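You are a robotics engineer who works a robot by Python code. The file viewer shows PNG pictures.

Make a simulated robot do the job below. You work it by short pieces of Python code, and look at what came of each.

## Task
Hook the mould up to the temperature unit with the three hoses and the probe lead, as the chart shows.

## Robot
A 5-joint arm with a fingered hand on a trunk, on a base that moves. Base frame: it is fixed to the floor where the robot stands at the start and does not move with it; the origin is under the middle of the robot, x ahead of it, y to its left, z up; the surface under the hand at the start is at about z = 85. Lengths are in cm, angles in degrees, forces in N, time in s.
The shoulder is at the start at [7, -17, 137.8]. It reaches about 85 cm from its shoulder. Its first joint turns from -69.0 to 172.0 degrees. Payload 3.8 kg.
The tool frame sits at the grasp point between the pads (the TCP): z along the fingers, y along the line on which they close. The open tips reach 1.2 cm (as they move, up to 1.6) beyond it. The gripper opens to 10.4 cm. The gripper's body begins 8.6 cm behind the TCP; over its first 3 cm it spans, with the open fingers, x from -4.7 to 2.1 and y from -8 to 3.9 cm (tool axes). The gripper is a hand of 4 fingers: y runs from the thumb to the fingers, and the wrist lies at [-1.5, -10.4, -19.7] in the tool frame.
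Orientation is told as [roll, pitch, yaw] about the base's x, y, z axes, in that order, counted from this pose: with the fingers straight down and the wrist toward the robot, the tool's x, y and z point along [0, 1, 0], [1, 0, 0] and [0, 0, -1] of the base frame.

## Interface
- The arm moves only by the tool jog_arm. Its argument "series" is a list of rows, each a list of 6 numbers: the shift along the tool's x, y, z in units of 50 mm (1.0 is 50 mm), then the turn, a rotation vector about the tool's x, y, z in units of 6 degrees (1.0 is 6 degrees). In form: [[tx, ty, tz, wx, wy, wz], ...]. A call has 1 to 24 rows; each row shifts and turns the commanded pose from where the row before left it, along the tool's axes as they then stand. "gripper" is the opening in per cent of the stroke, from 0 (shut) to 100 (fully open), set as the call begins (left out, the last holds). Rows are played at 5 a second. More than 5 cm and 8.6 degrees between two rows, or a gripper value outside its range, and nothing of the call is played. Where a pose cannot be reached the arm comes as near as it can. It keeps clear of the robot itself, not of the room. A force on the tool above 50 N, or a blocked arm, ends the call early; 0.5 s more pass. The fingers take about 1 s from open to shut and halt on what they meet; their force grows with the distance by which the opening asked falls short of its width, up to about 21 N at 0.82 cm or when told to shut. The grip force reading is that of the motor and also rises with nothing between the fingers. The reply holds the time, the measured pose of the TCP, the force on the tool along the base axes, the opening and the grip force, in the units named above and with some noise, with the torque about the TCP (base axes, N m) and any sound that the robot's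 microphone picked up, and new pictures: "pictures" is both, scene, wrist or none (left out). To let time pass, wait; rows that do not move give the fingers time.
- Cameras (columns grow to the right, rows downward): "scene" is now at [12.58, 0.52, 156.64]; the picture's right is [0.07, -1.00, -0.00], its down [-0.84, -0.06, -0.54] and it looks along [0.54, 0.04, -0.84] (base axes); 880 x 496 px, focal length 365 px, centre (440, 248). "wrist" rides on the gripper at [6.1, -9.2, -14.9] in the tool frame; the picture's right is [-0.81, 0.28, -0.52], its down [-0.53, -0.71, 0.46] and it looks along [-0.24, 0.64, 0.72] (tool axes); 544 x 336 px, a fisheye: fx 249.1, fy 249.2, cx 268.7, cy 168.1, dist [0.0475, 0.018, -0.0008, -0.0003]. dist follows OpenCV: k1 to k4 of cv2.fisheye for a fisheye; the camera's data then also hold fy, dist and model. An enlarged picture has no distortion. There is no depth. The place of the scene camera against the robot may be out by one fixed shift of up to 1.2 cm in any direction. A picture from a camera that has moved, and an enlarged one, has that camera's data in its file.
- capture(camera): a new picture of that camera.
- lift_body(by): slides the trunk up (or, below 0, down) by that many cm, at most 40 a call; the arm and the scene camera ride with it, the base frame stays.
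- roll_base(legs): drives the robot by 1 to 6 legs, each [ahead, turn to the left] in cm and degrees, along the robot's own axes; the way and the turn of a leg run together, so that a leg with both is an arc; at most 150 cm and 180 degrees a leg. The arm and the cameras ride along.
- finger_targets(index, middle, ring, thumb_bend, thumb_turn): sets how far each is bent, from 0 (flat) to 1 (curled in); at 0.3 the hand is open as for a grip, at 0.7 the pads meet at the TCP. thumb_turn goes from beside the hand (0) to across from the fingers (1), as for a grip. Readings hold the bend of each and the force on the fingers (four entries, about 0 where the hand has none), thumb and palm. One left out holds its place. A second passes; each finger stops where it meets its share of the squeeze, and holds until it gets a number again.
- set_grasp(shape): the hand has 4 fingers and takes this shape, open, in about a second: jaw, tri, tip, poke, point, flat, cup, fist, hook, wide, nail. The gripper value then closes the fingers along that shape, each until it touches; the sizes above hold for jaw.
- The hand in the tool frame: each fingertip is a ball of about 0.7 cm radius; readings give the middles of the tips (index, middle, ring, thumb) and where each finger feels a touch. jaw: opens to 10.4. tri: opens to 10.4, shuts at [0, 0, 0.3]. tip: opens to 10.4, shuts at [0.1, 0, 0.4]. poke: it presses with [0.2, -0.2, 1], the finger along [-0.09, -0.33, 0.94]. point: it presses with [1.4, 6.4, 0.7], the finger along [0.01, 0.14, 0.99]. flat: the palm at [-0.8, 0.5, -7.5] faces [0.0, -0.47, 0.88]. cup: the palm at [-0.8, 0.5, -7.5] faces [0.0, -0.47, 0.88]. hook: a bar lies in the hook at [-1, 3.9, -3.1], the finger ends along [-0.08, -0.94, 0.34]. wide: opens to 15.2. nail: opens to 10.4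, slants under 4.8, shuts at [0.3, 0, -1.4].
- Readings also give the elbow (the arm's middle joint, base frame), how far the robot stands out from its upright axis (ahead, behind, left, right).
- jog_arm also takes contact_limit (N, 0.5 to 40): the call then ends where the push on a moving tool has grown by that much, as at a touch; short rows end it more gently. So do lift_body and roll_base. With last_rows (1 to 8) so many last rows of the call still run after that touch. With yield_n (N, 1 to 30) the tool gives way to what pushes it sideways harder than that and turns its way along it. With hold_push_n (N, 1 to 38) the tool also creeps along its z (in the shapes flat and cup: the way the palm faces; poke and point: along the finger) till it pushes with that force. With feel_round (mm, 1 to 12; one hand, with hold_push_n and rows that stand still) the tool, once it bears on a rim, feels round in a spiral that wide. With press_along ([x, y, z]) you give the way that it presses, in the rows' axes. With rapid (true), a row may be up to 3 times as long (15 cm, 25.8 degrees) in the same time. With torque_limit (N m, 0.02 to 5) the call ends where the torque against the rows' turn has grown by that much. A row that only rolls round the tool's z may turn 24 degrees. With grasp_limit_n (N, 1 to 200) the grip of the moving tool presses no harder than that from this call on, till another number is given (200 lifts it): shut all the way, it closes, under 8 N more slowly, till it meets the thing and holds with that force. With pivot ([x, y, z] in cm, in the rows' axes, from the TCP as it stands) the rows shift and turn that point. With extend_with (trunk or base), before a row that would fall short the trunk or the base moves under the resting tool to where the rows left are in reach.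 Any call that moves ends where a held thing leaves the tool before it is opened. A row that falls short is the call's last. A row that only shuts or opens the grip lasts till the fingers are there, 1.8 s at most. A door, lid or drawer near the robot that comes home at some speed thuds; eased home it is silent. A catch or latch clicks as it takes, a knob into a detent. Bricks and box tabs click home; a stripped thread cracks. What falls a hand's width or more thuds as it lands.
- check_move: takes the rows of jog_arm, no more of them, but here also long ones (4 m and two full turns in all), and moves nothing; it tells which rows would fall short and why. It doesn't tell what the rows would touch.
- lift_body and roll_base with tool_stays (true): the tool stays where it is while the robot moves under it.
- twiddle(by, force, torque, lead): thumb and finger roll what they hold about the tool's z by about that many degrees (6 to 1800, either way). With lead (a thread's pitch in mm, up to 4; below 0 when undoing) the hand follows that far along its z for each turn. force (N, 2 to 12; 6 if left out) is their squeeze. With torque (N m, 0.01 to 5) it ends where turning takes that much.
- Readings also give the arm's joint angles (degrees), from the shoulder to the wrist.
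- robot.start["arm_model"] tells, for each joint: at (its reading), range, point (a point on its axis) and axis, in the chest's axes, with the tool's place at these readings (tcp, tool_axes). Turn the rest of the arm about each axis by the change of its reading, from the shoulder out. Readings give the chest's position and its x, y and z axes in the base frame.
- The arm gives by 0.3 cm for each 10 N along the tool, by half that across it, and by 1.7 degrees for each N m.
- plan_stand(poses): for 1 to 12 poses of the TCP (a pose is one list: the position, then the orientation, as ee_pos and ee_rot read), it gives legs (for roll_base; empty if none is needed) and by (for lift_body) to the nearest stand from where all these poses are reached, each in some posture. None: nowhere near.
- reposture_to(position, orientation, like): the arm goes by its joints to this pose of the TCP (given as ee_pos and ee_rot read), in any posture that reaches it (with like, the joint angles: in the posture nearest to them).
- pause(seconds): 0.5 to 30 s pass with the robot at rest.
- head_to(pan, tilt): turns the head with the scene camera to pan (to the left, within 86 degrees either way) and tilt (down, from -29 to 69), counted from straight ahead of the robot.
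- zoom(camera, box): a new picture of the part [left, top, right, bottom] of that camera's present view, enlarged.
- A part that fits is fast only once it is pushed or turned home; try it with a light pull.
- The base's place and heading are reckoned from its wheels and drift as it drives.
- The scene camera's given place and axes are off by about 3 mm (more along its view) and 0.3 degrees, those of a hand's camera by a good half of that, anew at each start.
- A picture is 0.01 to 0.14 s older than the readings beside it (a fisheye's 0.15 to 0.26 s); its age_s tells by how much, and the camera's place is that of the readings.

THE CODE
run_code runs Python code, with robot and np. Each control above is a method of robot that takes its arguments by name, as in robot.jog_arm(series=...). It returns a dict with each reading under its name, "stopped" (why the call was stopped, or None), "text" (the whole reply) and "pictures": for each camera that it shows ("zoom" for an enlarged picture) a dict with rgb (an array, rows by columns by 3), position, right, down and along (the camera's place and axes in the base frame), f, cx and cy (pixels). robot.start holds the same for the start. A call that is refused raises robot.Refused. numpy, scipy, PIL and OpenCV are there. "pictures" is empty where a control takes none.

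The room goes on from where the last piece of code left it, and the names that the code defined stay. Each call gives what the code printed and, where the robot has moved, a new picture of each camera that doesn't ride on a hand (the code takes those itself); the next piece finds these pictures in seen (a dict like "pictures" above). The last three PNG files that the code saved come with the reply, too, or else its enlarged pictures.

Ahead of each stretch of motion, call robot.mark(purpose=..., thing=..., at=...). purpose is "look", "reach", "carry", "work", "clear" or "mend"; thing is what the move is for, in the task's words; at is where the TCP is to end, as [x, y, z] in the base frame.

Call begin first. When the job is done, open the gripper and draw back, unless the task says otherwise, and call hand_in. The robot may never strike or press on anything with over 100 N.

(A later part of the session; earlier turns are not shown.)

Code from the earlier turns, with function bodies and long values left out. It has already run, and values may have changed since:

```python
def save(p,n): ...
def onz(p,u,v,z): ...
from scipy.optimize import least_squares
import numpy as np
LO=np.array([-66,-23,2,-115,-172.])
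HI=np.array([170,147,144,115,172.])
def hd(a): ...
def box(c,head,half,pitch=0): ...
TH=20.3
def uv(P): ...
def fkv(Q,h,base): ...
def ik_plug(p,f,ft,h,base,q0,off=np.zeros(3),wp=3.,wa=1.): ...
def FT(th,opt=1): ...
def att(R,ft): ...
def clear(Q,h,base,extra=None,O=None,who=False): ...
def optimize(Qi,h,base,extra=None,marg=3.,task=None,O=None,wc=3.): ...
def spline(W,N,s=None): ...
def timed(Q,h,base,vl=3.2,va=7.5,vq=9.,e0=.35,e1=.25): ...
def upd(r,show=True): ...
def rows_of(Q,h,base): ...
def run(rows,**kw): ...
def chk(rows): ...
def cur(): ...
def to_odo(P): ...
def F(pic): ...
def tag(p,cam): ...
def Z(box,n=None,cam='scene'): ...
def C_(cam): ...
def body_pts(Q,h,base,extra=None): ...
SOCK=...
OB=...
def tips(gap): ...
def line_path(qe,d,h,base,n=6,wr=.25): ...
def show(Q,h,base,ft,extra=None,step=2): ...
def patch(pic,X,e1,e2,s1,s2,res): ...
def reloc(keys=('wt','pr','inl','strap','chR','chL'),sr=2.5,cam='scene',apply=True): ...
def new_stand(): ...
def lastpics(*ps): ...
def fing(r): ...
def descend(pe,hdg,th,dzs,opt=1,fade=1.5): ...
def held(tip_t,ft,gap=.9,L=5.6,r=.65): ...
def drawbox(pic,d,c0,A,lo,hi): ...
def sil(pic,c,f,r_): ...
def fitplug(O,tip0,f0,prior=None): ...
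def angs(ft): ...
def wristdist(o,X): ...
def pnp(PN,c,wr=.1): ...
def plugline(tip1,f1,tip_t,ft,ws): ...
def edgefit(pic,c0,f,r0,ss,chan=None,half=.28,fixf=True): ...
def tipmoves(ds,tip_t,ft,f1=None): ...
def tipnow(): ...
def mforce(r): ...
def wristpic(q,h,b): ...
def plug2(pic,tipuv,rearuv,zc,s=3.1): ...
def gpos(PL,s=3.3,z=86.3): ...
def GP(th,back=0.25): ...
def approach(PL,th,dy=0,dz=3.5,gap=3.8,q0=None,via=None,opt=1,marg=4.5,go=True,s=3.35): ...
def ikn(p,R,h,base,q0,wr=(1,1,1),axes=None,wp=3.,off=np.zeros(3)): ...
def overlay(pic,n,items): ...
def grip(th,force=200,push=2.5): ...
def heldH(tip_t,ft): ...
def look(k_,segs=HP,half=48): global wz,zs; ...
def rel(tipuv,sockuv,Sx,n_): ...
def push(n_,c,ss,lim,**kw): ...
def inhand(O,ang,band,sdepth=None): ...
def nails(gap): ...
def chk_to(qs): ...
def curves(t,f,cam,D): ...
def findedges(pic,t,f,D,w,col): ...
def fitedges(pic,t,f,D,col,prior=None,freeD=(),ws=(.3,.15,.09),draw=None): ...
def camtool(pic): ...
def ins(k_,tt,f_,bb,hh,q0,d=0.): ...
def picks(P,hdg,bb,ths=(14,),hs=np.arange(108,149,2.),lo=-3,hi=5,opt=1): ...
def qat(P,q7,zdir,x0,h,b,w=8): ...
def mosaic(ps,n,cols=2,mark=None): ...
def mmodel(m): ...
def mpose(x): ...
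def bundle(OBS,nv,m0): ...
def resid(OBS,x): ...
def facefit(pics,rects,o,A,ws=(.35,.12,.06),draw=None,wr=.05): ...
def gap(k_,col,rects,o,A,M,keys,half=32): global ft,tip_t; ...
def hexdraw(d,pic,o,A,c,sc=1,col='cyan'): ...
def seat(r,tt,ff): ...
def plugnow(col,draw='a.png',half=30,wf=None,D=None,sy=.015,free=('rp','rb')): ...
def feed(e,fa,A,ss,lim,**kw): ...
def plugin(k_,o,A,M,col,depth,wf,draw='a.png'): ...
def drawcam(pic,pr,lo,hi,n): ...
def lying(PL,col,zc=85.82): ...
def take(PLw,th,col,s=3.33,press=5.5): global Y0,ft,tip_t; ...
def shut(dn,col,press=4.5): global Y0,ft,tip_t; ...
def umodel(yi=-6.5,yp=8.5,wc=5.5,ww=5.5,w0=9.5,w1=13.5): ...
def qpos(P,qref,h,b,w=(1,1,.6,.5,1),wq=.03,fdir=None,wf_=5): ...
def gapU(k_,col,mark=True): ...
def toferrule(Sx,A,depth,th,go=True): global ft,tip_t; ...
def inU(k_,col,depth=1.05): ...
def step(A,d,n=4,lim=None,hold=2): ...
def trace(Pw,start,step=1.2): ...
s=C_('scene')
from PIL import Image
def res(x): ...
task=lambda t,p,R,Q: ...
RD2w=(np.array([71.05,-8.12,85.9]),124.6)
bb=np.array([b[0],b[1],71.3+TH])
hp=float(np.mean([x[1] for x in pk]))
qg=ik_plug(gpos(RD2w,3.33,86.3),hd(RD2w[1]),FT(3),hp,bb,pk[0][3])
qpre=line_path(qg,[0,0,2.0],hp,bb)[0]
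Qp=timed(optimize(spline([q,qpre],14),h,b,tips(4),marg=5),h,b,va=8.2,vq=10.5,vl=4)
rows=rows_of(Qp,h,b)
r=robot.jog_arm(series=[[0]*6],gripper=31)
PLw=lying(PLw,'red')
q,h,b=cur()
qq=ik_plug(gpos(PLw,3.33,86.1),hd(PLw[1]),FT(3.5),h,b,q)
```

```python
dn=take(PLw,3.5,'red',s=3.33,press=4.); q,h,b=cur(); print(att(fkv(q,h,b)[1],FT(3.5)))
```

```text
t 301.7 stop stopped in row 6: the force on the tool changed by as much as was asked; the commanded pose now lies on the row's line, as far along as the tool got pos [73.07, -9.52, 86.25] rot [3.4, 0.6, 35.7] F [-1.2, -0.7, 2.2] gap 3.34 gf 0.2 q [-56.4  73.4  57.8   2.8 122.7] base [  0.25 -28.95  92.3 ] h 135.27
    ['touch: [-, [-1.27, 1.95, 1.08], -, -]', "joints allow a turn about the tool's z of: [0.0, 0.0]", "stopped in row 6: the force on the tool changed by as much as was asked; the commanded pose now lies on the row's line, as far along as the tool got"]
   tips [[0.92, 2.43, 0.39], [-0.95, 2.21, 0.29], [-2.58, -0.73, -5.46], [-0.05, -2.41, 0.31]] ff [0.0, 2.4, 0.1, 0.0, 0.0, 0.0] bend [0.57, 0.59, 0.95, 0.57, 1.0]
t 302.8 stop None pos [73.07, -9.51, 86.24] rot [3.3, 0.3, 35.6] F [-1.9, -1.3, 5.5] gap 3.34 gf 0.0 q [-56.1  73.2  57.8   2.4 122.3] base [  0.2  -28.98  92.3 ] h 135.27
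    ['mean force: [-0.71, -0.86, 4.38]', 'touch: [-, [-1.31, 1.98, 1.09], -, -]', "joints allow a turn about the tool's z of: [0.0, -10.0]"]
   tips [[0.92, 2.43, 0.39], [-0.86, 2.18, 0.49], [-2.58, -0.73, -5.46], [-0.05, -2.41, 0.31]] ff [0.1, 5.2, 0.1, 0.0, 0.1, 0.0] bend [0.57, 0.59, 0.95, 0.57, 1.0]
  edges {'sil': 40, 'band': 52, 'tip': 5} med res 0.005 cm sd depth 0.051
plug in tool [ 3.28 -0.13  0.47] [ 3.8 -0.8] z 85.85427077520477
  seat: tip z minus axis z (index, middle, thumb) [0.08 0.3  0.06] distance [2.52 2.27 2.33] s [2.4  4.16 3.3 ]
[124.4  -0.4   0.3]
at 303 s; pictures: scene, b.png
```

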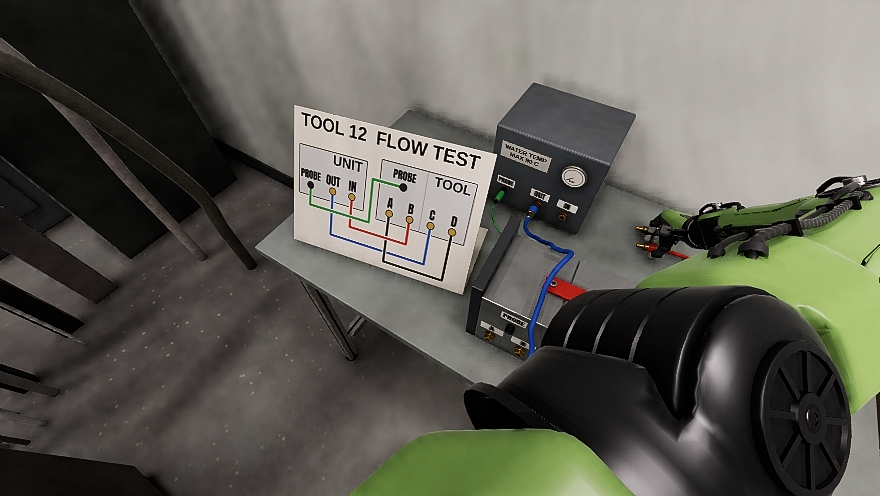

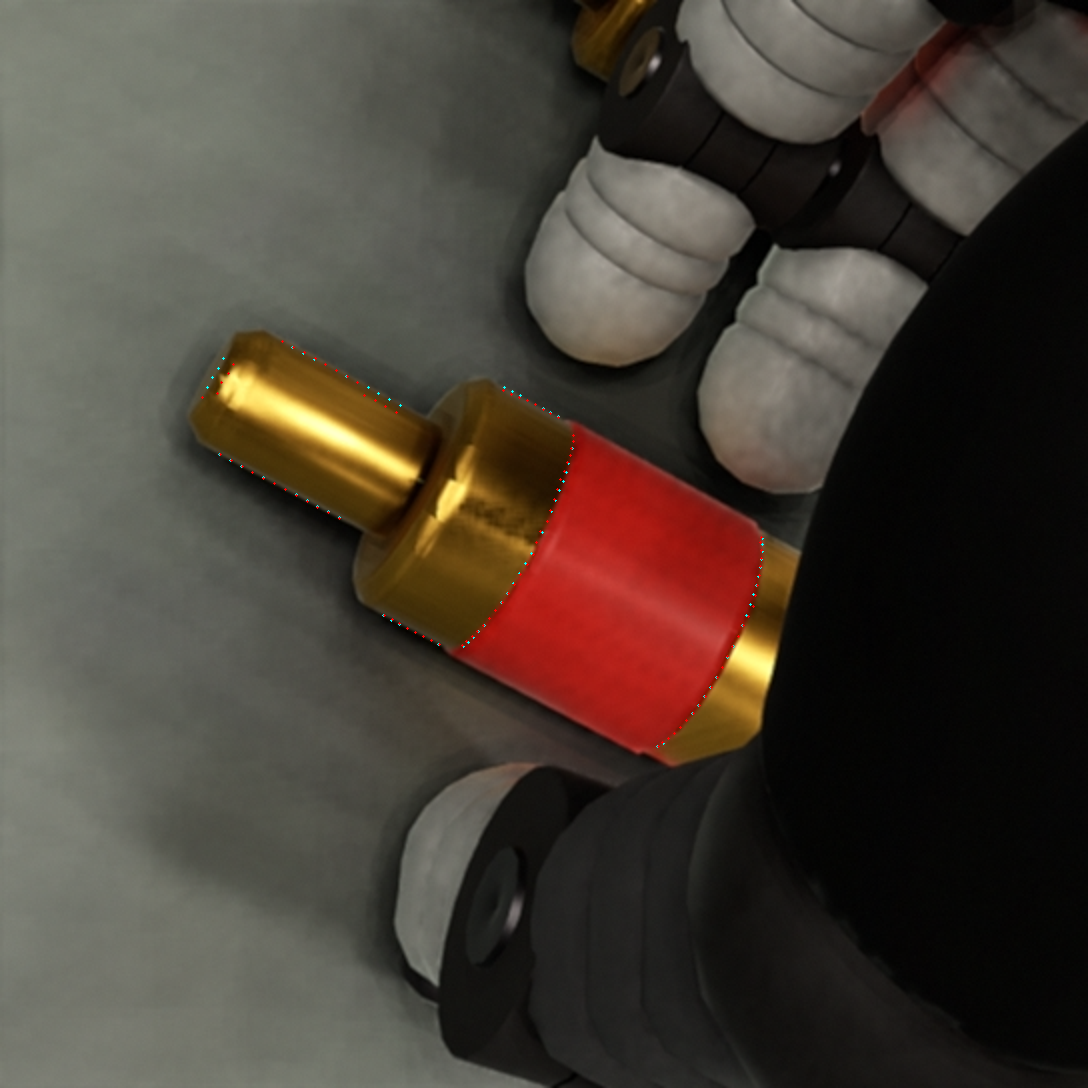

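```python
r,tt,ff=shut(dn,'red',3.5); tip_t,ft=tt,ff; Y0=(tt-3.3*ff)[1]
```

```text
t 305.2 stop None pos [72.92, -9.47, 86.17] rot [3.4, 0.3, 35.6] F [1.0, -0.2, 3.4] gap 1.19 gf 20.9 q [-56.   73.2  57.8   2.5 122.3] base [  0.26 -28.97  92.29] h 135.27
    ['mean force: [0.96, 0.23, 2.56]', 'touch: [[0.91, 0.87, 0.62], [-0.91, 0.76, 0.27], -, [-0.06, -0.99, 0.27]]', "joints allow a turn about the tool's z of: [0.0, -10.0]"]
   tips [[0.95, 1.08, 0.35], [-0.9, 1.33, 0.33], [-2.47, -0.59, -6.42], [-0.03, -1.42, 0.34]] ff [14.5, 9.8, 0.0, 0.0, 20.0, 0.1] bend [0.66, 0.66, 1.0, 0.64, 1.0]
  edges {'sil': 32, 'band': 29, 'tip': 5} med res 0.004 cm sd depth 0.045
  in hand [ 3.17 -0.27  0.5 ] [ 5.  -2.8] was [ 3.28 -0.13  0.47] [ 3.8 -0.8] {}
  seat: tip z minus axis z (index, middle, thumb) [0.05 0.19 0.11] distance [1.24 1.41 1.32] s [2.29 4.15 3.15]
  y at pinch -0.10389093048640585
at 305 s; pictures: scene, a.png
```

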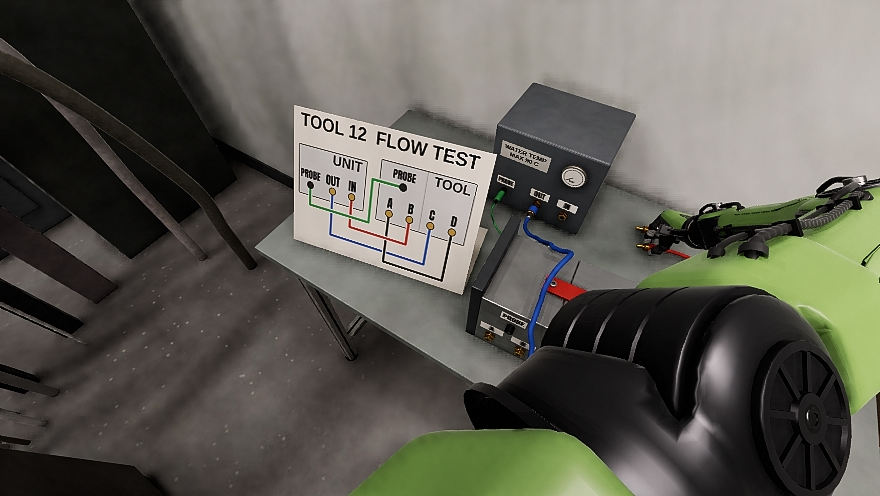

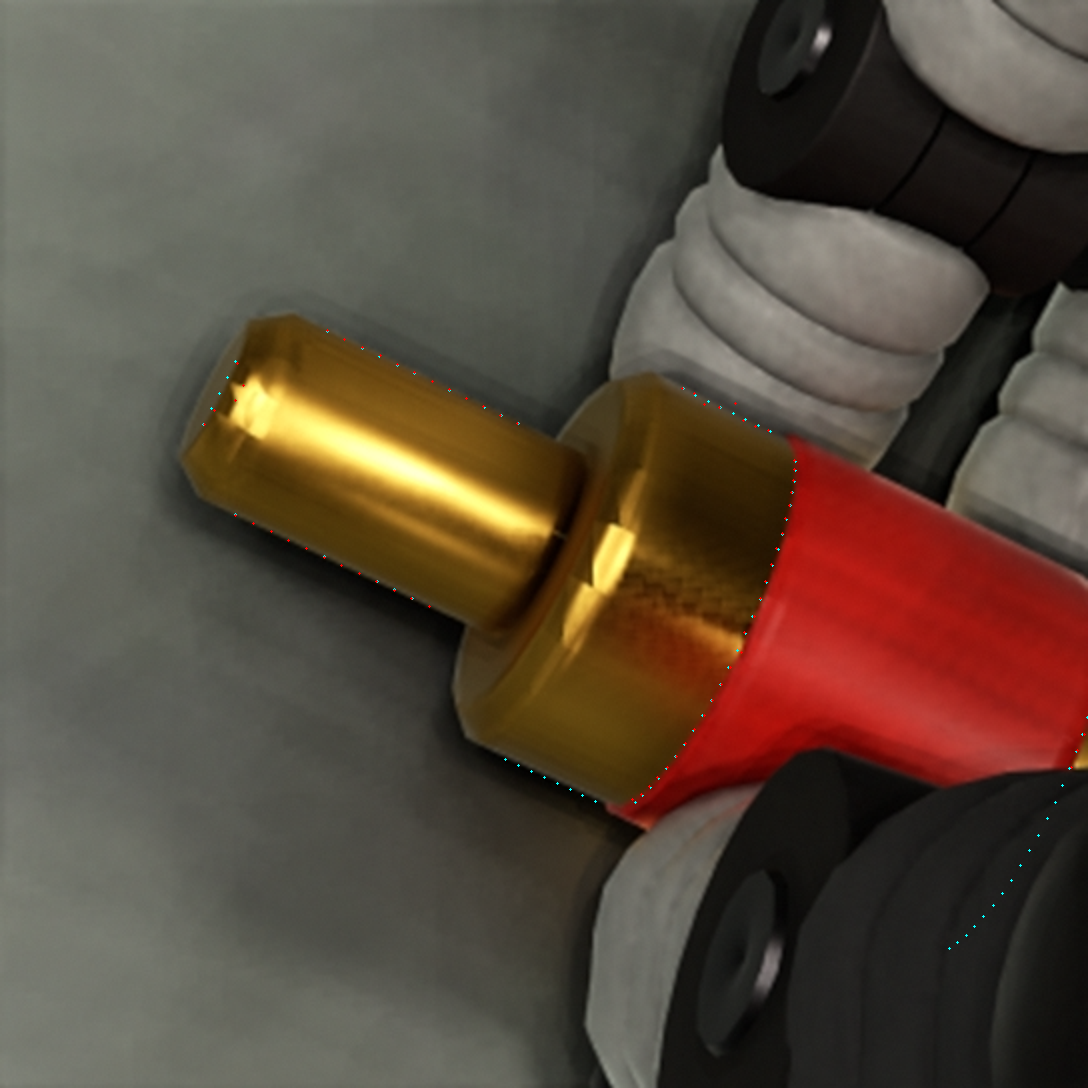

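```python
SB=SOCK['B'][0]; AMw=np.stack([hd(22.9),hd(112.9),[0,0,1]],1)
def MB(a,l,z): return np.r_[(SB+AMw@[a,l,0])[:2],z]
def mb(P): x=AMw.T@(np.array(P)-SB); return np.array([x[0],x[1],P[2]])
for (u,v),zs in [((909,768),(89.5,)),((908,792),(89.5,90.5)),((893,802),(90,91.5,93)),((875,782),(92,94,96)),((862,745),(95,97,99)),((845,705),(99,101,102)),((838,670),(102,103)),((838,600),(102,103.2))]:
    print((u,v),[mb(onz(F(s),u/2,v/2,z)).round(1) for z in zs])
q,h,b=cur(); print(fkv(q,148.3,b)[2], mb(np.array([37.4,-24.6,103.4])), mb(np.r_[b[:2],0]))
for d in (-4,-3,-2,-1,1.05):
    qq,ph,err=ins('B',tip_t,ft,b,148.3,[-30,11,113,-104,164],d=d); print('   B',d,qq.round(0),ph,round(err,2),mb(fkv(qq,148.3,b)[2]['W']).round(1))
```

```text
(909, 768) [array([-3.5, -6.1, 89.5])]
(908, 792) [array([-5.8, -5.9, 89.5]), array([-6. , -5.9, 90.5])]
(893, 802) [array([-6.8, -4.5, 90. ]), array([-7.1, -4.4, 91.5]), array([-7.5, -4.4, 93. ])]
(875, 782) [array([-5.5, -2.7, 92. ]), array([-6. , -2.7, 94. ]), array([-6.5, -2.8, 96. ])]
(862, 745) [array([-2.9, -1.5, 95. ]), array([-3.5, -1.6, 97. ]), array([-4.1, -1.6, 99. ])]
(845, 705) [array([-0.5,  0. , 99. ]), array([ -1.2,  -0.1, 101. ]), array([ -1.6,  -0.1, 102. ])]
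(838, 670) [array([  1.6,   0.6, 102. ]), array([  1.2,   0.5, 103. ])]
(838, 600) [array([  8.5,   0.9, 102. ]), array([  7.8,   0.8, 103.2])]
{'Sh': array([ 16.31, -21.72, 148.31]), 'El': array([ 48.94, -27.56, 140.38]), 'W': array([ 65.65, -18.92, 118.95])} [  1.63 -16.92 103.4 ] [-34.98  -6.28   0.  ]
   B -4 [-36.   8. 117. -93. 167.] 23.0 0.0 [ -9.9   1.9 111.8]
   B -3 [-34.   9. 115. -97. 167.] 19.8 0.0 [ -8.9   3.2 111.6]
   B -2 [ -31.   10.  114. -101.  167.] 16.8 0.0 [ -7.9   4.3 111.4]
   B -1 [ -29.   11.  112. -104.  166.] 14.0 0.0 [ -6.9   5.4 111.2]
   B 1.05 [ -24.   12.  108. -110.  165.] 8.7 0.0 [ -4.8   7.4 110.6]
at 305 s; pictures: none, as the robot has not moved
```

```python
q,h,b=cur(); hB=148.3
OB['blue1']=box(MB(-5.6,-4.2,92),22.9,[2.2,2.2,3.0]); OB['blue2']=box(MB(-1.8,-.8,98.5),22.9,[2.6,1.6,4.0])
def wp(P,hdg,q0,pitch=0,w=.12):
    f=np.r_[hd(hdg)[:2]*np.cos(np.radians(pitch)),np.sin(np.radians(pitch))]
    def g(x):
        p,R,_=fkv(x,hB,b); return np.r_[p-P,w*57.3*(R@ft-f),.01*(x-q0)]
    return least_squares(g,np.clip(q0,LO+6.1,HI-6.1),bounds=(LO+6,HI-6)).x
q7,_,_=ins('B',tip_t,ft,b,hB,[-31,10,114,-101,167],d=-2.0)
q6_=wp(MB(-6,4.2,90.6),23,q7); q5_=wp(MB(-7.5,4.3,95.5),23,q6_); q4_=wp(MB(-9,-4,99),25,q5_); q3_=wp(MB(-9,-17,97.5),40,q4_); q2_=wp(np.array([37,-41,97]),70,q3_); q1_=wp(np.array([58,-35,98]),100,(q+q2_)/2)
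for x in (q,q1_,q2_,q3_,q4_,q5_,q6_,q7):
    p,R,k=fkv(x,hB,b); print(x.round(0),p.round(1),mb(p).round(1),att(R,ft),'W',mb(k['W']).round(0),'El',k['El'].round(0),clear(x,hB,b,heldH(tip_t,ft),who=True))
```

```text
[-56.  73.  58.   2. 122.] [ 72.7 -10.9  99.3] [ 39.5 -18.   99.3] [127.3  -1.7   0.3] W [ 30. -23. 119.] El [ 49. -28. 140.] {}
[-60.  50.  95. -88. 135.] [ 58.2 -34.2  97.2] [ 17.1 -33.9  97.2] [ 67.  -23.7 -27.7] W [  6. -19. 110.] El [ 43. -39. 135.] {'mould': (1.6, (5,)), 'plateR': (-0.7, (5,))}
[ -60.   27.  113. -109.  146.] [ 37.3 -40.2  96.3] [ -4.5 -31.3  96.3] [ 43.7 -22.1 -21.6] W [ -8. -15. 111.] El [ 32. -46. 131.] {'mould': (2.8, (5,)), 'plateR': (1.5, (5,))}
[ -60.   19.  133. -102.  161.] [ 27.7 -28.7  97.5] [ -8.9 -16.9  97.5] [37.4 -5.   5.6] W [-12.  -9. 118.] El [ 28. -48. 130.] {}
[ -45.   10.  138. -109.  166.] [ 22.6 -16.8  99. ] [-9. -4. 99.] [26.1 -0.5 19.5] W [-12.  -1. 121.] El [ 23. -43. 122.] {'blue1': (2.5, (16,)), 'blue2': (1.8, (19,))}
[ -33.    6.  128. -103.  166.] [20.7 -8.6 95.5] [-7.5  4.3 95.5] [23.2 -0.1 27.4] W [-10.   5. 118.] El [ 20. -38. 118.] {'mould': (5.8, (19,)), 'sMP': (4.3, (19,)), 'blue1': (0.8, (11,)), 'blue2': (1.4, (7,))}
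[-30.   7. 116. -98. 166.] [22.2 -8.1 90.6] [-6.   4.2 90.6] [23.  -0.1 24.2] W [ -9.   6. 113.] El [ 21. -36. 118.] {'table': (3.9, (17,)), 'mould': (4.3, (19,)), 'plateL': (5.0, (5,)), 'sA': (2.9, (19,)), 'sB': (4.3, (19,)), 'sMP': (4.4, (9,)), 'pC': (3.9, (11,)), 'blue1': (-0.2, (7,)), 'blue2': (-0.0, (7,))}
[ -31.   10.  114. -101.  167.] [ 24.6 -11.8  89.7] [-5.2 -0.2 89.7] [22.9  0.  16.8] W [ -8.   4. 111.] El [ 22. -36. 118.] {'table': (3.1, (17,)), 'mould': (3.6, (19,)), 'plateL': (4.9, (5,)), 'sA': (5.2, (19,)), 'sB': (2.0, (19,)), 'sC': (3.8, (11,)), 'sMP': (3.4, (9,)), 'pC': (-0.3, (11,)), 'blue1': (-2.4, (11,)), 'blue2': (-0.9, (9,))}
at 305 s; pictures: none, as the robot has not moved
```

```python
q1_=wp(np.array([60,-38,98]),100,np.array([-55,55,85,-35,125.]),w=.02); q2_=wp(np.array([40,-43,97]),70,np.array([-58,35,112,-75,140.]),w=.02)
Wp=[q,q1_,q2_,q3_,q4_,q5_,q6_]
Qi=spline(Wp,26); Pi=fkv(Qi,hB,b)[0]
def task(t,p,R,Q):
    f=R@ft; pit=np.degrees(np.arcsin(f[:,2]))
    return np.r_[(.25*(p-Pi)*[1,1,2]).ravel(),.06*np.maximum(np.abs(pit)-12,0),.5*np.maximum(Q[:,2]-137,0)]
Ob={k:v for k,v in OB.items()}
Qo=optimize(Qi,hB,b,heldH(tip_t,ft),marg=3.0,task=task,O=Ob)
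Qe=np.array([q6_,wp(MB(-5.7,2.0,89.9),23,q6_),q7])
Qall=np.vstack([Qo[:-1],spline(Qe,4)])
Qp=timed(Qall,hB,b,vl=3.6,va=8,vq=10,e1=.2)
p,R,k=fkv(Qp,hB,b)
for i in range(len(Qp)): print(i,Qp[i].round(0),p[i].round(1),mb(p[i]).round(1),att(R[i],ft),clear(Qp[i],hB,b,heldH(tip_t,ft),who=True))
```

```text
0 [-56.  73.  58.   2. 122.] [ 72.7 -10.9  99.3] [ 39.5 -18.   99.3] [127.3  -1.7   0.3] {}
1 [-56.  73.  59.  -1. 125.] [ 73.2 -11.5  99.1] [ 39.7 -18.8  99.1] [123.6  -2.5  -0.8] {}
2 [-57.  72.  61.  -8. 128.] [ 73.9 -12.6  98.9] [ 39.9 -20.1  98.9] [117.8  -3.5  -2.9] {}
3 [-57.  71.  63. -16. 133.] [ 74.6 -14.1  98.8] [ 40.  -21.7  98.8] [110.5  -4.3  -6. ] {}
4 [-58.  70.  65. -24. 137.] [ 75.1 -15.7  98.7] [ 39.8 -23.4  98.7] [103.2  -4.5  -9.4] {}
5 [-58.  69.  67. -32. 142.] [ 75.3 -17.5  98.8] [ 39.3 -25.1  98.8] [ 96.   -4.1 -13. ] {}
6 [-59.  68.  70. -40. 146.] [ 75.1 -19.6  98.9] [ 38.3 -27.   98.9] [ 89.   -3.3 -16.6] {}
7 [-59.  66.  72. -48. 150.] [ 74.5 -22.   99. ] [ 36.8 -29.   99. ] [ 82.   -1.9 -20.2] {}
8 [-59.  63.  75. -57. 154.] [ 73.4 -24.9  99.1] [ 34.6 -31.2  99.1] [ 75.1  -0.4 -23.5] {}
9 [-60.  60.  78. -64. 158.] [ 71.6 -27.9  99. ] [ 31.9 -33.3  99. ] [ 68.8   1.  -26.3] {'plateR': (5.3, (0,))}
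10 [-60.  58.  80. -71. 161.] [ 69.5 -30.7  98.8] [ 28.9 -35.1  98.8] [ 63.5   1.9 -28.4] {'plateR': (4.7, (0,))}
11 [-60.  55.  83. -76. 163.] [ 67.3 -33.4  98.6] [ 25.7 -36.7  98.6] [ 58.9   2.4 -29.9] {'plateR': (4.3, (0,))}
12 [-61.  52.  85. -81. 165.] [ 64.8 -35.9  98.3] [ 22.5 -38.   98.3] [ 54.7   2.6 -31. ] {'plateR': (3.9, (0,))}
13 [-61.  48.  87. -85. 166.] [ 62.2 -38.2  97.9] [ 19.2 -39.1  97.9] [ 50.9   2.3 -31.9] {'plateR': (3.7, (0,))}
14 [-61.  45.  89. -88. 167.] [ 59.4 -40.3  97.6] [ 15.8 -40.   97.6] [ 47.2   1.8 -32.5] {'plateR': (3.4, (0,))}
15 [-62.  42.  91. -92. 167.] [ 56.5 -42.3  97.3] [ 12.4 -40.6  97.3] [ 43.8   1.1 -32.9] {'mould': (5.8, (0,)), 'plateR': (3.1, (0,))}
16 [-62.  39.  93. -95. 168.] [ 53.4 -43.9  97. ] [  8.9 -40.9  97. ] [ 40.5   0.1 -33. ] {'mould': (5.5, (0,)), 'plateR': (2.8, (0,))}
17 [-62.  36.  96. -98. 168.] [ 50.1 -45.1  96.8] [  5.4 -40.7  96.8] [ 37.3  -1.1 -32.9] {'mould': (5.4, (0,)), 'plateR': (2.9, (0,))}
18 [ -62.   32.   99. -101.  168.] [ 46.7 -45.7  96.6] [  2.  -40.   96.6] [ 34.3  -2.4 -32.3] {'mould': (5.8, (0,)), 'plateR': (3.6, (0,))}
19 [ -62.   29.  102. -104.  168.] [ 43.2 -45.7  96.5] [ -1.2 -38.6  96.5] [ 31.8  -3.6 -30.9] {'mould': (5.9, (5,)), 'plateR': (3.3, (5,))}
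20 [ -62.   26.  107. -107.  168.] [ 39.8 -44.7  96.5] [ -4.  -36.4  96.5] [ 29.9  -4.5 -28.1] {'mould': (5.1, (5,)), 'plateR': (2.4, (5,))}
21 [ -62.   24.  112. -108.  168.] [ 36.8 -43.   96.5] [ -6.1 -33.6  96.5] [ 28.7  -5.1 -24.3] {'mould': (5.1, (5,)), 'plateR': (2.9, (5,))}
22 [ -61.   22.  116. -110.  168.] [ 34.1 -40.8  96.5] [ -7.7 -30.5  96.5] [ 27.8  -5.4 -19.8] {'plateR': (4.4, (5,))}
23 [ -60.   19.  121. -110.  168.] [ 31.7 -38.2  96.7] [ -9.  -27.2  96.7] [ 27.1  -5.4 -15. ] {}
24 [ -59.   17.  125. -111.  168.] [ 29.5 -35.5  96.9] [ -9.9 -23.9  96.9] [26.4 -5.2 -9.9] {}
25 [ -57.   15.  129. -111.  168.] [ 27.5 -32.6  97.1] [-10.6 -20.4  97.1] [25.7 -4.8 -4.6] {}
26 [ -56.   13.  132. -111.  168.] [ 25.7 -29.6  97.5] [-11.1 -17.   97.5] [24.9 -4.4  0.7] {}
27 [ -53.   11.  135. -111.  168.] [ 24.  -26.6  97.9] [-11.5 -13.5  97.9] [23.9 -4.   6.1] {}
28 [ -51.    9.  137. -110.  168.] [ 22.4 -23.4  98.2] [-11.7 -10.   98.2] [22.9 -3.7 11.4] {'blue1': (4.2, (19,))}
29 [ -48.    7.  138. -109.  168.] [ 21.  -20.2  98.5] [-11.7  -6.5  98.5] [21.9 -3.4 16.6] {'blue1': (2.9, (19,)), 'blue2': (5.7, (19,))}
30 [ -45.    5.  138. -108.  168.] [ 19.8 -16.9  98.5] [-11.6  -3.   98.5] [20.9 -3.1 21.6] {'blue1': (2.9, (19,)), 'blue2': (4.0, (19,))}
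31 [ -41.    4.  136. -105.  168.] [ 19.  -13.6  97.8] [-11.    0.4  97.8] [20.2 -2.8 25.8] {'blue1': (2.7, (16,)), 'blue2': (3.4, (19,))}
32 [ -37.    3.  131. -102.  168.] [ 19.  -10.7  96. ] [-9.9  3.1 96. ] [19.8 -2.1 28. ] {'blue1': (1.3, (11,)), 'blue2': (3.2, (19,))}
33 [ -33.    5.  123. -100.  168.] [20.  -8.8 93.3] [-8.2  4.4 93.3] [20.8 -1.1 27.3] {'sA': (5.6, (19,)), 'sMP': (5.5, (19,)), 'pC': (5.8, (11,)), 'blue1': (0.8, (11,)), 'blue2': (2.3, (7,))}
34 [-30.   7. 117. -98. 166.] [21.8 -8.1 90.9] [-6.3  4.3 90.9] [22.7 -0.2 24.7] {'table': (4.2, (17,)), 'mould': (4.6, (19,)), 'plateL': (5.3, (5,)), 'sA': (3.1, (19,)), 'sB': (4.6, (19,)), 'sMP': (4.7, (9,)), 'pC': (4.2, (11,)), 'blue1': (-0.1, (7,)), 'blue2': (0.2, (7,))}
35 [-30.   8. 115. -99. 166.] [23.  -9.6 90. ] [-5.8  2.5 90. ] [23.3 -0.2 21.4] {'table': (3.4, (17,)), 'mould': (4.1, (19,)), 'plateL': (4.7, (5,)), 'sA': (3.4, (19,)), 'sB': (3.1, (19,)), 'sC': (5.1, (11,)), 'sMP': (4.0, (9,)), 'pC': (2.2, (11,)), 'blue1': (-1.5, (7,)), 'blue2': (-0.3, (7,))}
36 [ -31.    9.  114. -100.  166.] [ 24.  -11.   89.7] [-5.4  0.8 89.7] [23.2 -0.1 18.6] {'table': (3.1, (17,)), 'mould': (3.8, (19,)), 'plateL': (4.7, (5,)), 'sA': (4.4, (19,)), 'sB': (2.2, (19,)), 'sC': (4.2, (11,)), 'sMP': (3.6, (9,)), 'pC': (0.6, (11,)), 'blue1': (-2.6, (11,)), 'blue2': (-0.2, (9,))}
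37 [ -31.   10.  114. -101.  167.] [ 24.6 -11.8  89.7] [-5.2 -0.2 89.7] [22.9  0.  16.8] {'table': (3.1, (17,)), 'mould': (3.6, (19,)), 'plateL': (4.9, (5,)), 'sA': (5.2, (19,)), 'sB': (2.0, (19,)), 'sC': (3.8, (11,)), 'sMP': (3.4, (9,)), 'pC': (-0.3, (11,)), 'blue1': (-2.4, (11,)), 'blue2': (-0.9, (9,))}
at 305 s; pictures: none, as the robot has not moved
```

```python
q7,_,_=ins('B',tip_t,ft,b,hB,q7,d=-1.5)
def task(t,p,R,Q):
    f=R@ft; pit=np.degrees(np.arcsin(f[:,2]))
    return np.r_[(.22*(p-Pi-[0,0,1]*np.sin(np.pi*t)[:,None])*[1,1,1.5]).ravel(),.06*np.maximum(np.abs(pit)-12,0),.5*np.maximum(Q[:,2]-136,0)]
Ob={k:v for k,v in OB.items()}
for k_ in ('blue1','blue2'): c,A_,e=Ob[k_]; Ob[k_]=(c,A_,np.maximum(e-1.0,.2))
Qo=optimize(Qi,hB,b,heldH(tip_t,ft),marg=4.0,task=task,O=Ob)
Qall=np.vstack([Qo[:-1],spline([q6_,wp(MB(-5.5,2.0,89.9),23,q6_),q7],4)])
Qp=timed(Qall,hB,b,vl=3.6,va=8,vq=10,e1=.2); p,R,k=fkv(Qp,hB,b)
for i in range(0,len(Qp),2): print(i,Qp[i].round(0),mb(p[i]).round(1),att(R[i],ft),clear(Qp[i],hB,b,heldH(tip_t,ft),who=True))
robot.mark(purpose='carry',thing='red hose',at=to_odo(p[-1]))
r=upd(robot.lift_body(by=float(round(hB-h,2)))); fing(r)
tt,ff,_,_=plugnow('red',sy=None,free=()); seat(r,tt,ff)
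rows=rows_of(Qp,hB,b); print(len(rows)); chk(rows); chk_to([Qp[12],Qp[22],Qp[27],Qp[30],Qp[33],Qp[-1]])
```

```text
0 [-56.  73.  58.   2. 122.] [ 39.5 -18.   99.3] [127.3  -1.7   0.3] {}
2 [-57.  72.  61.  -9. 128.] [ 40.  -20.2  98.9] [117.6  -4.1  -3.2] {}
4 [-58.  71.  66. -26. 137.] [ 39.9 -23.6  99. ] [102.7  -5.7 -10.4] {}
6 [-59.  68.  71. -43. 146.] [ 38.2 -27.5  99.3] [ 88.2  -4.6 -18.3] {}
8 [-60.  63.  76. -60. 154.] [ 34.1 -32.2  99.5] [ 74.   -1.7 -25.5] {}
10 [-61.  57.  80. -72. 160.] [ 28.3 -36.4  99.2] [ 62.6   0.5 -30.1] {'plateR': (5.1, (0,))}
12 [-61.  51.  84. -81. 164.] [ 21.9 -39.6  98.6] [ 53.7   1.3 -32.8] {'plateR': (4.6, (0,))}
14 [-62.  44.  87. -88. 166.] [ 15.1 -41.9  97.8] [ 46.    0.7 -34.3] {'plateR': (4.3, (0,))}
16 [-62.  38.  90. -95. 168.] [  8.  -43.   97.1] [ 38.8  -0.7 -35.1] {'plateR': (3.7, (0,))}
18 [ -62.   31.   96. -101.  168.] [  1.  -42.   96.6] [ 32.4  -3.  -34.7] {'plateR': (4.3, (0,))}
20 [ -62.   25.  104. -107.  168.] [ -5.3 -38.5  96.4] [ 27.7  -5.4 -31.3] {'plateR': (3.7, (5,))}
22 [ -62.   20.  114. -110.  168.] [ -9.3 -32.6  96.5] [ 25.6  -6.8 -23. ] {'plateR': (4.5, (5,))}
24 [ -60.   16.  123. -111.  167.] [-11.3 -25.8  96.7] [ 25.3  -7.1 -12.5] {}
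26 [ -57.   13.  131. -111.  166.] [-12.3 -18.6  97.2] [25.4 -6.8 -1.5] {}
28 [ -52.    9.  135. -110.  165.] [-12.5 -11.5  97.8] [25.7 -6.1  9.4] {'blue1': (5.2, (19,))}
30 [ -46.    6.  137. -107.  163.] [-12.1  -4.3  97.8] [25.7 -4.8 19.9] {'blue1': (2.4, (19,)), 'blue2': (4.8, (19,))}
32 [ -38.    4.  131. -102.  164.] [-10.3   2.3  95.8] [24.3 -2.9 27.2] {'blue1': (1.2, (11,)), 'blue2': (3.2, (19,))}
34 [-30.   7. 117. -98. 166.] [-6.4  4.4 91. ] [23.  -0.3 24.9] {'table': (4.3, (17,)), 'mould': (4.7, (19,)), 'plateL': (5.4, (5,)), 'sA': (3.2, (19,)), 'sB': (4.7, (19,)), 'sMP': (4.8, (9,)), 'pC': (4.2, (11,)), 'blue1': (-0.0, (7,)), 'blue2': (0.3, (7,))}
36 [ -30.    9.  113. -101.  166.] [-5.1  0.8 89.7] [23.2 -0.1 17.6] {'table': (3.1, (17,)), 'mould': (3.5, (19,)), 'plateL': (4.4, (5,)), 'sA': (4.3, (19,)), 'sB': (1.9, (19,)), 'sC': (3.8, (11,)), 'sMP': (3.2, (9,)), 'pC': (0.5, (11,)), 'blue1': (-2.3, (12,)), 'blue2': (-0.3, (3,))}
t 307.3 stop None pos [72.89, -9.36, 98.96] rot [3.4, 0.6, 35.7] F [-0.2, -0.1, -0.2] gap 1.2 gf 21.0 q [-56.   73.1  57.9   2.5 122.2] base [  0.27 -29.03  92.3 ] h 148.15
    ['touch: [[1.0, 0.76, 0.34], [-0.88, 0.83, 0.28], -, [0.14, -1.08, 0.19]]']
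   tips [[0.95, 1.08, 0.35], [-0.9, 1.33, 0.33], [-2.51, -0.38, -6.6], [-0.03, -1.42, 0.34]] ff [11.4, 8.8, 0.0, 0.0, 20.2, 0.0] bend [0.66, 0.66, 1.0, 0.64, 1.0]
  edges {'sil': 28, 'band': 38, 'tip': 4} med res 0.004 cm sd depth 0.043
  in hand [ 3.17 -0.22  0.54] [ 4.5 -2.4] was [ 3.17 -0.27  0.5 ] [ 5.  -2.8] {}
  seat: tip z minus axis z (index, middle, thumb) [-0.01  0.11  0.05] distance [1.21 1.38 1.33] s [2.28 4.14 3.16]
37
every row is in reach
fingertips at the last pose, as now bent (base frame): [[31.2, -37.9, 96.5], [29.6, -38.9, 96.7], [27.0, -36.6, 103.1], [29.2, -36.0, 96.0]]
every row is in reach
at 307 s; pictures: scene, a.png
```

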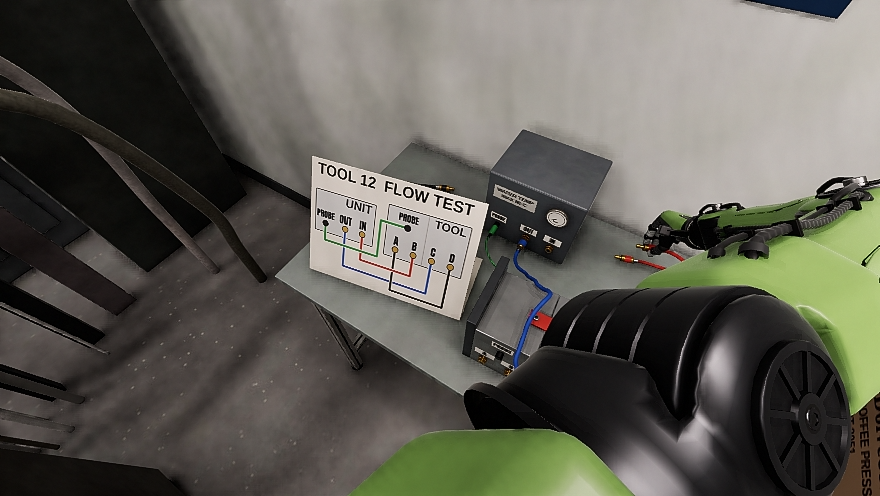

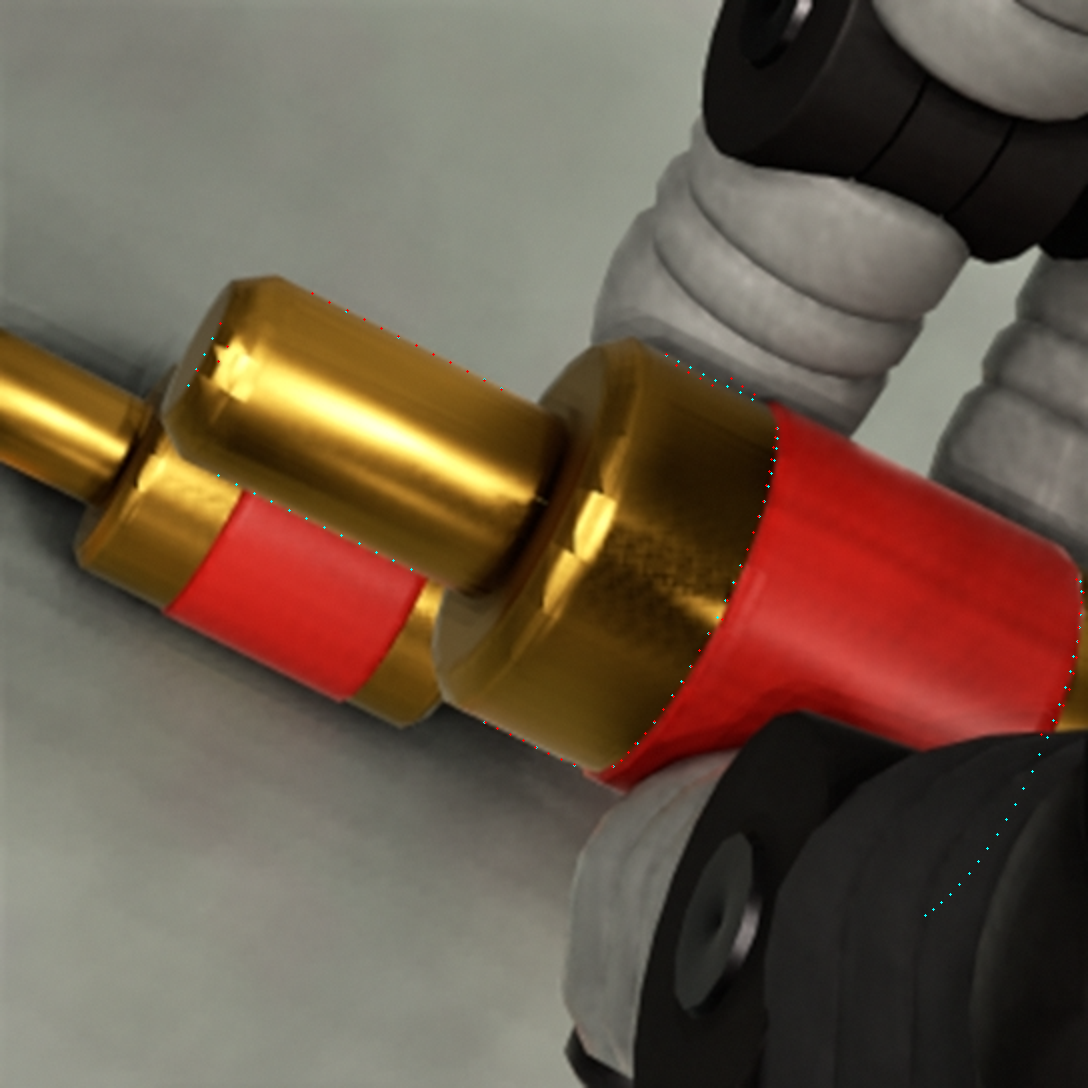

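```python
tip_t,ft=tt,ff
r=run(rows[:22]); w1=C_('wrist'); save(w1,'b.png')
if not r['stopped']:
    r=run(rows[22:32]); fing(r); w2=C_('wrist'); Image.fromarray(w2['rgb']).resize((1088,672),Image.BICUBIC).save('w.png')
    tt,ff,_,_=plugnow('red',sy=None,free=()); seat(r,tt,ff)
```

```text
t 312.2 stop None pos [34.48, -42.75, 96.49] rot [-1.4, -22.5, -63.3] F [0.7, -0.3, -1.7] gap 1.2 gf 21.7 q [ -61.7   19.8  113.3 -109.4  167.7] base [  0.37 -29.    92.3 ] h 148.48
    ['touch: [[0.86, 0.73, 0.42], [-0.88, 0.76, 0.29], -, [0.04, -0.96, 0.36]]', "joints allow a turn about the tool's z of: [0.0, 0.0]"]
t 314.8 stop None pos [19.36, -11.26, 95.84] rot [0.3, 27.1, -69.1] F [0.0, 0.1, -0.4] gap 1.19 gf 20.8 q [ -38.2    3.8  130.3 -101.3  163.6] base [  0.34 -29.01  92.3 ] h 148.48
    ['touch: [[0.91, 0.68, 0.31], [-0.95, 0.81, 0.37], -, [0.04, -1.09, 0.46]]', "joints allow a turn about the tool's z of: [0.0, 0.0]"]
   tips [[0.9, 1.1, 0.38], [-0.85, 1.22, 0.35], [-2.51, -0.38, -6.6], [-0.07, -1.55, 0.3]] ff [10.4, 8.8, 0.1, 0.1, 18.6, 0.0] bend [0.67, 0.67, 1.0, 0.64, 1.0]
Traceback (most recent call last):
  File "code143", line 9, in plugnow
    t,f,D2=fitedges(z,p+R@tip_t,R@ft,D or DIM,col,prior=pr,freeD=free,draw=draw); tt=R.T@(t-p); ff=R.T@f; print('  in hand',tt,angs(ff),'was',tip_t,angs(ft),{k:round(float(D2[k]),3) for k in free}); return tt,ff,t,f
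           ~~~~~~~~^^^^^^^^^^^^^^^^^^^^^^^^^^^^^^^^^^^^^^^^^^^^^^^^^^^^^^^^^^^^^
  File "code97", line 38, in fitedges
    s=least_squares(res,np.zeros(5+len(freeD)),loss='cauchy'); t,f,D=un(s.x)
  File "code97", line 35, in res
    tt,ff,DD=un(x); C=curves(tt,ff,P['position'],DD); X=np.array([C[i][0] for i in idx]); N=np.array([C[i][1] for i in idx]); a=proj(P,X); d=proj(P,X+.05*N)-a; d/=np.linalg.norm(d,axis=1)[:,None]
                                                                                                                                ~~~~^^^^^
  File "code4", line 18, in proj
    X=np.atleast_2d(X)-np.array(p['position']); c=np.stack([X@p['right'],X@p['down'],X@p['along']],1)
      ~~~~~~~~~~~~~~~~^~~~~~~~~~~~~~~~~~~~~~~~
ValueError: operands could not be broadcast together with shapes (1,0) (3,)
at 316 s; pictures: scene, b.png, w.png
```

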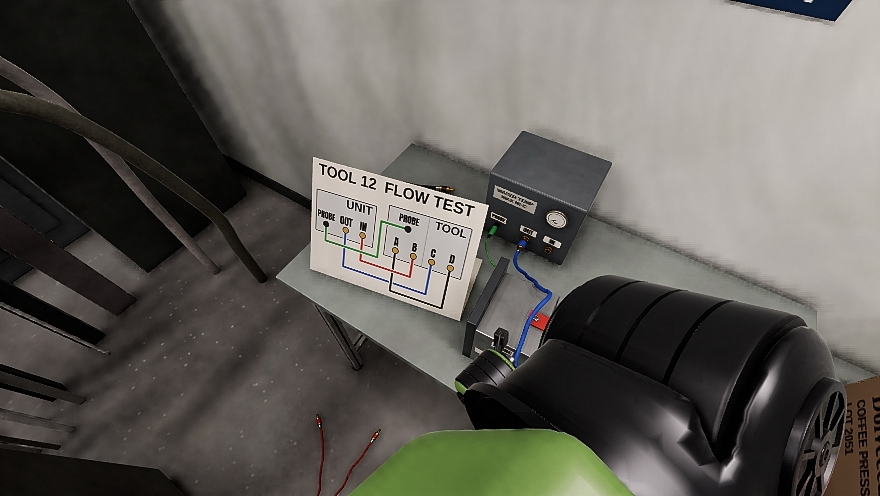

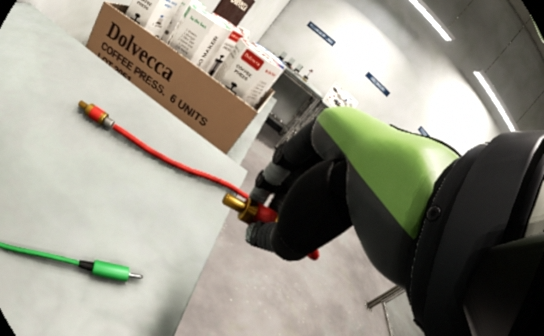

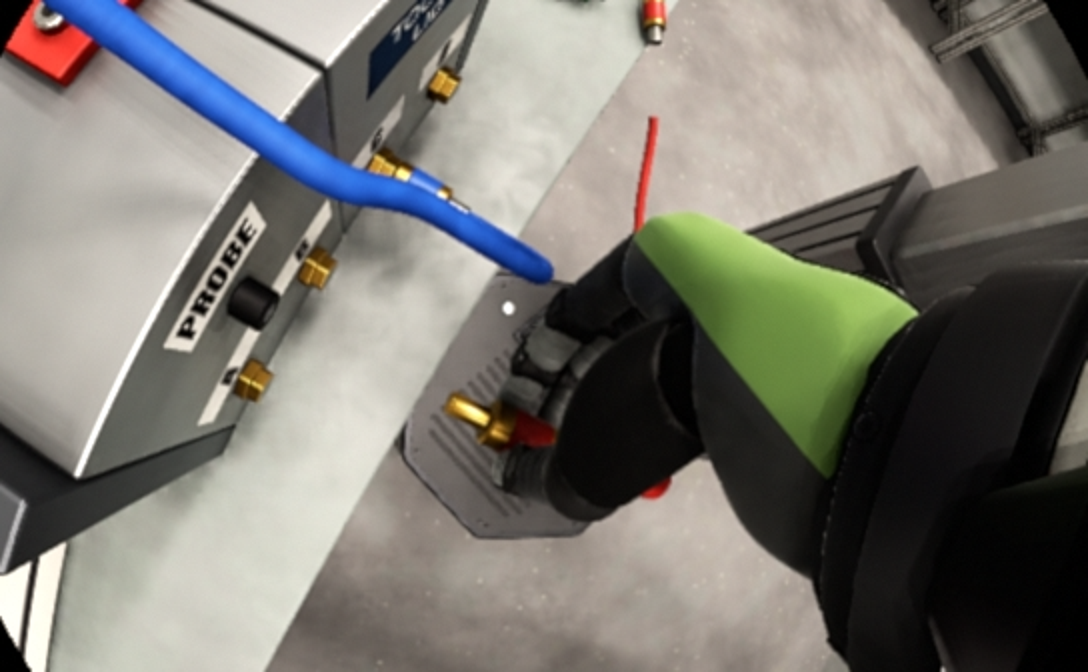

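```python
w=C_('wrist'); Image.fromarray(w['rgb']).resize((1088,672),Image.BICUBIC).save('w.png')
s=C_('scene'); z=Z([250,380,455,496],'a.png')
for u,v in ((319,416),(321,427),(379,430),(372,440),(320,495),(337,495)): P=onz(F(s),u,v,0.9); print((u,v),P.round(1),uv(P).round(1))
q,h,b=cur(); print(b,uv(b),F(s)['position'])
print(r['text'])
```

```text
(319, 416) [-16.1  37.4   0.9] [-2.1 40.7]
(321, 427) [-17.5  33.1   0.9] [-4.9 37.1]
(379, 430) [ 0.7 17.1  0.9] [ 6.6 15.8]
(372, 440) [-3.5 15.8  0.9] [ 2.2 16. ]
(320, 495) [-29.   12.3   0.9] [-22.9  21.6]
(337, 495) [-23.9   8.3   0.9] [-19.6  16.1]
[ -0.39 -29.09  91.13] [-10.46 -27.15] [  4.73 -17.88 167.85]
time_s: 314.8
ee_pos: [19.36, -11.26, 95.84]
ee_rot: [0.3, 27.1, -69.1]
force: [0.0, 0.1, -0.4]
torque: [-0.02, 0.0, 0.0]
finger_gap: 1.19
gripper_force: 20.8
shape: tri
bend: [0.67, 0.67, 1.0, 0.64, 1.0]
finger forces: [10.4, 8.8, 0.1, 0.1, 18.6, 0.0]
fingertips: [[0.9, 1.1, 0.38], [-0.85, 1.22, 0.35], [-2.51, -0.38, -6.6], [-0.07, -1.55, 0.3]]
touch: [[0.91, 0.68, 0.31], [-0.95, 0.81, 0.37], -, [0.04, -1.09, 0.46]]
joint angles: [-38.2, 3.8, 0.0, 130.3, 0.0, -101.3, 163.6]
elbow: [20.18, -39.78, 120.07]
joints allow a turn about the tool's z of: [0.0, 0.0]
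trunk travel left (down, up): [-93.5, 0.5]
robot x, y, heading: [-0.05, -28.89, 91.9]
stands out: [27.2, 27.2, 30.9, 30.9]
chest position: [0.34, -29.01, 148.48]
chest axes: [[-0.0401, 0.9992, 0.0003], [-0.9992, -0.0401, 0.0002], [0.0002, -0.0003, 1.0]]
head pan, tilt: [-40.0, 55.0]
at 317 s; pictures: w.png, a.png
```

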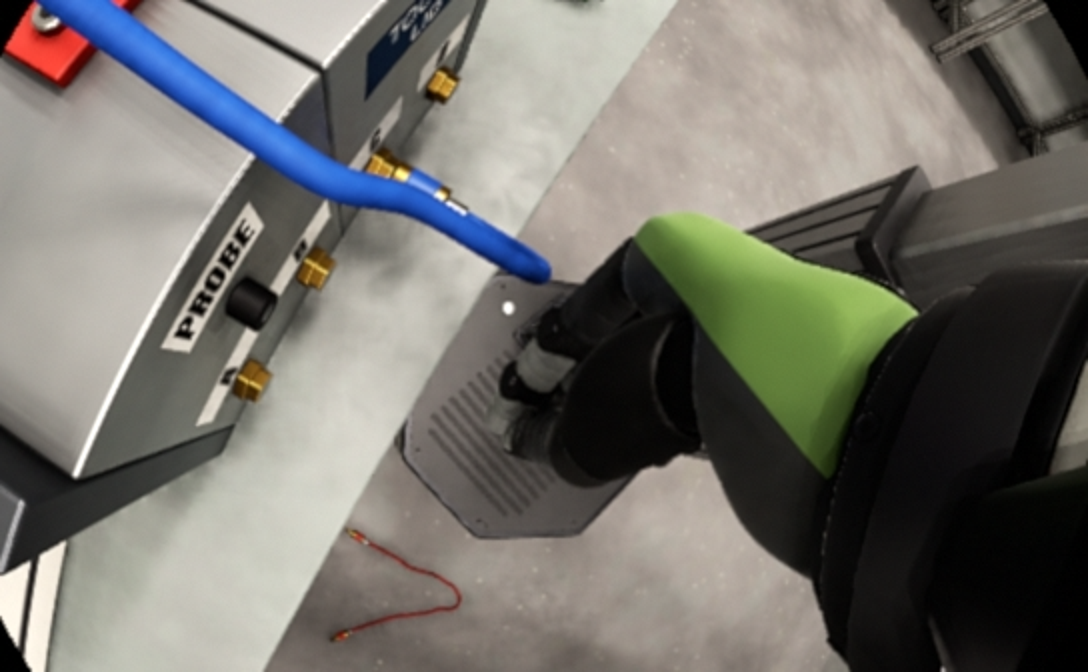

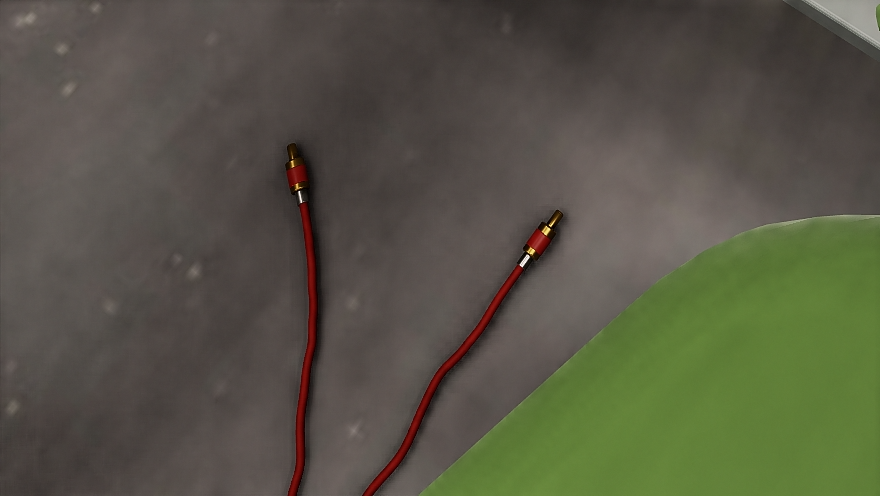

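```python
sF=s; wF=w
for u,v in ((79,103),(112,126),(140,145),(172,165),(210,177),(245,193)): P=onz(F(w1),u,v,85.7); print((u,v),P.round(1),uv(P).round(1))
print('green',[onz(F(w1),u,v,85.6).round(1) for u,v in ((142,277),(80,263))])
print('cam',F(w1)['position'],camtool(w1)[0])
for u,v in ((327,20),(327,2)): P=onz(F(w2),u,v,85.9); print((u,v),P.round(1),uv(P).round(1))
Image.fromarray(w1['rgb']).resize((1632,1008),Image.BICUBIC).save('b.png')
for u,v in ((346,531),(366,542),(400,560),(440,577),(459,598),(452,607),(400,616),(352,632),(331,639)): P=onz(F(wF),u/2,v/2,.7); print((u,v),P.round(1),uv(P).round(1))
for (u,v) in ((292,143),(304,203),(560,211),(520,266)): print(onz(F(z),u,v,.9).round(2))
```

```text
(79, 103) [ 60.9 -44.3  85.7] [ 41.8 -62.7]
(112, 126) [ 55.7 -47.   85.7] [ 35.9 -63.4]
(140, 145) [ 51.5 -49.1  85.7] [ 31.3 -63.9]
(172, 165) [ 47.1 -51.6  85.7] [ 26.3 -64.7]
(210, 177) [ 43.3 -56.2  85.7] [ 21.1 -67.7]
(245, 193) [ 38.5 -60.1  85.7] [ 15.3 -69.7]
green [array([ 37. , -38.6,  85.6]), array([ 40.7, -34.7,  85.6])]
cam [ 33.42 -27.86 106.48] [ 33.68 -43.45  96.24]
(327, 20) [ 32.  -39.8  85.9] [ 16.2 -48.4]
(327, 2) [ 34.8 -42.7  85.9] [ 17.9 -52.1]
(346, 531) [ 1.1 17.8  0.7] [ 7.2 16.4]
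(366, 542) [-3.8 16.2  0.7] [ 2.1 16.5]
(400, 560) [-12.2  13.4   0.7] [-6.8 16.8]
(440, 577) [-21.8   9.5   0.7] [-17.1  16.4]
(459, 598) [-29.1   9.9   0.7] [-23.8  19.3]
(452, 607) [-29.6  12.6   0.7] [-23.4  22.1]
(400, 616) [-22.7  23.    0.7] [-13.3  29.4]
(352, 632) [-18.1  34.    0.7] [-5.1 38.2]
(331, 639) [-16.1  39.    0.7] [-1.6 42.1]
[-16.01  38.59   0.9 ]
[-17.66  33.     0.9 ]
[ 1.37 16.91  0.9 ]
[-4.21 15.3   0.9 ]
at 317 s; pictures: b.png
```

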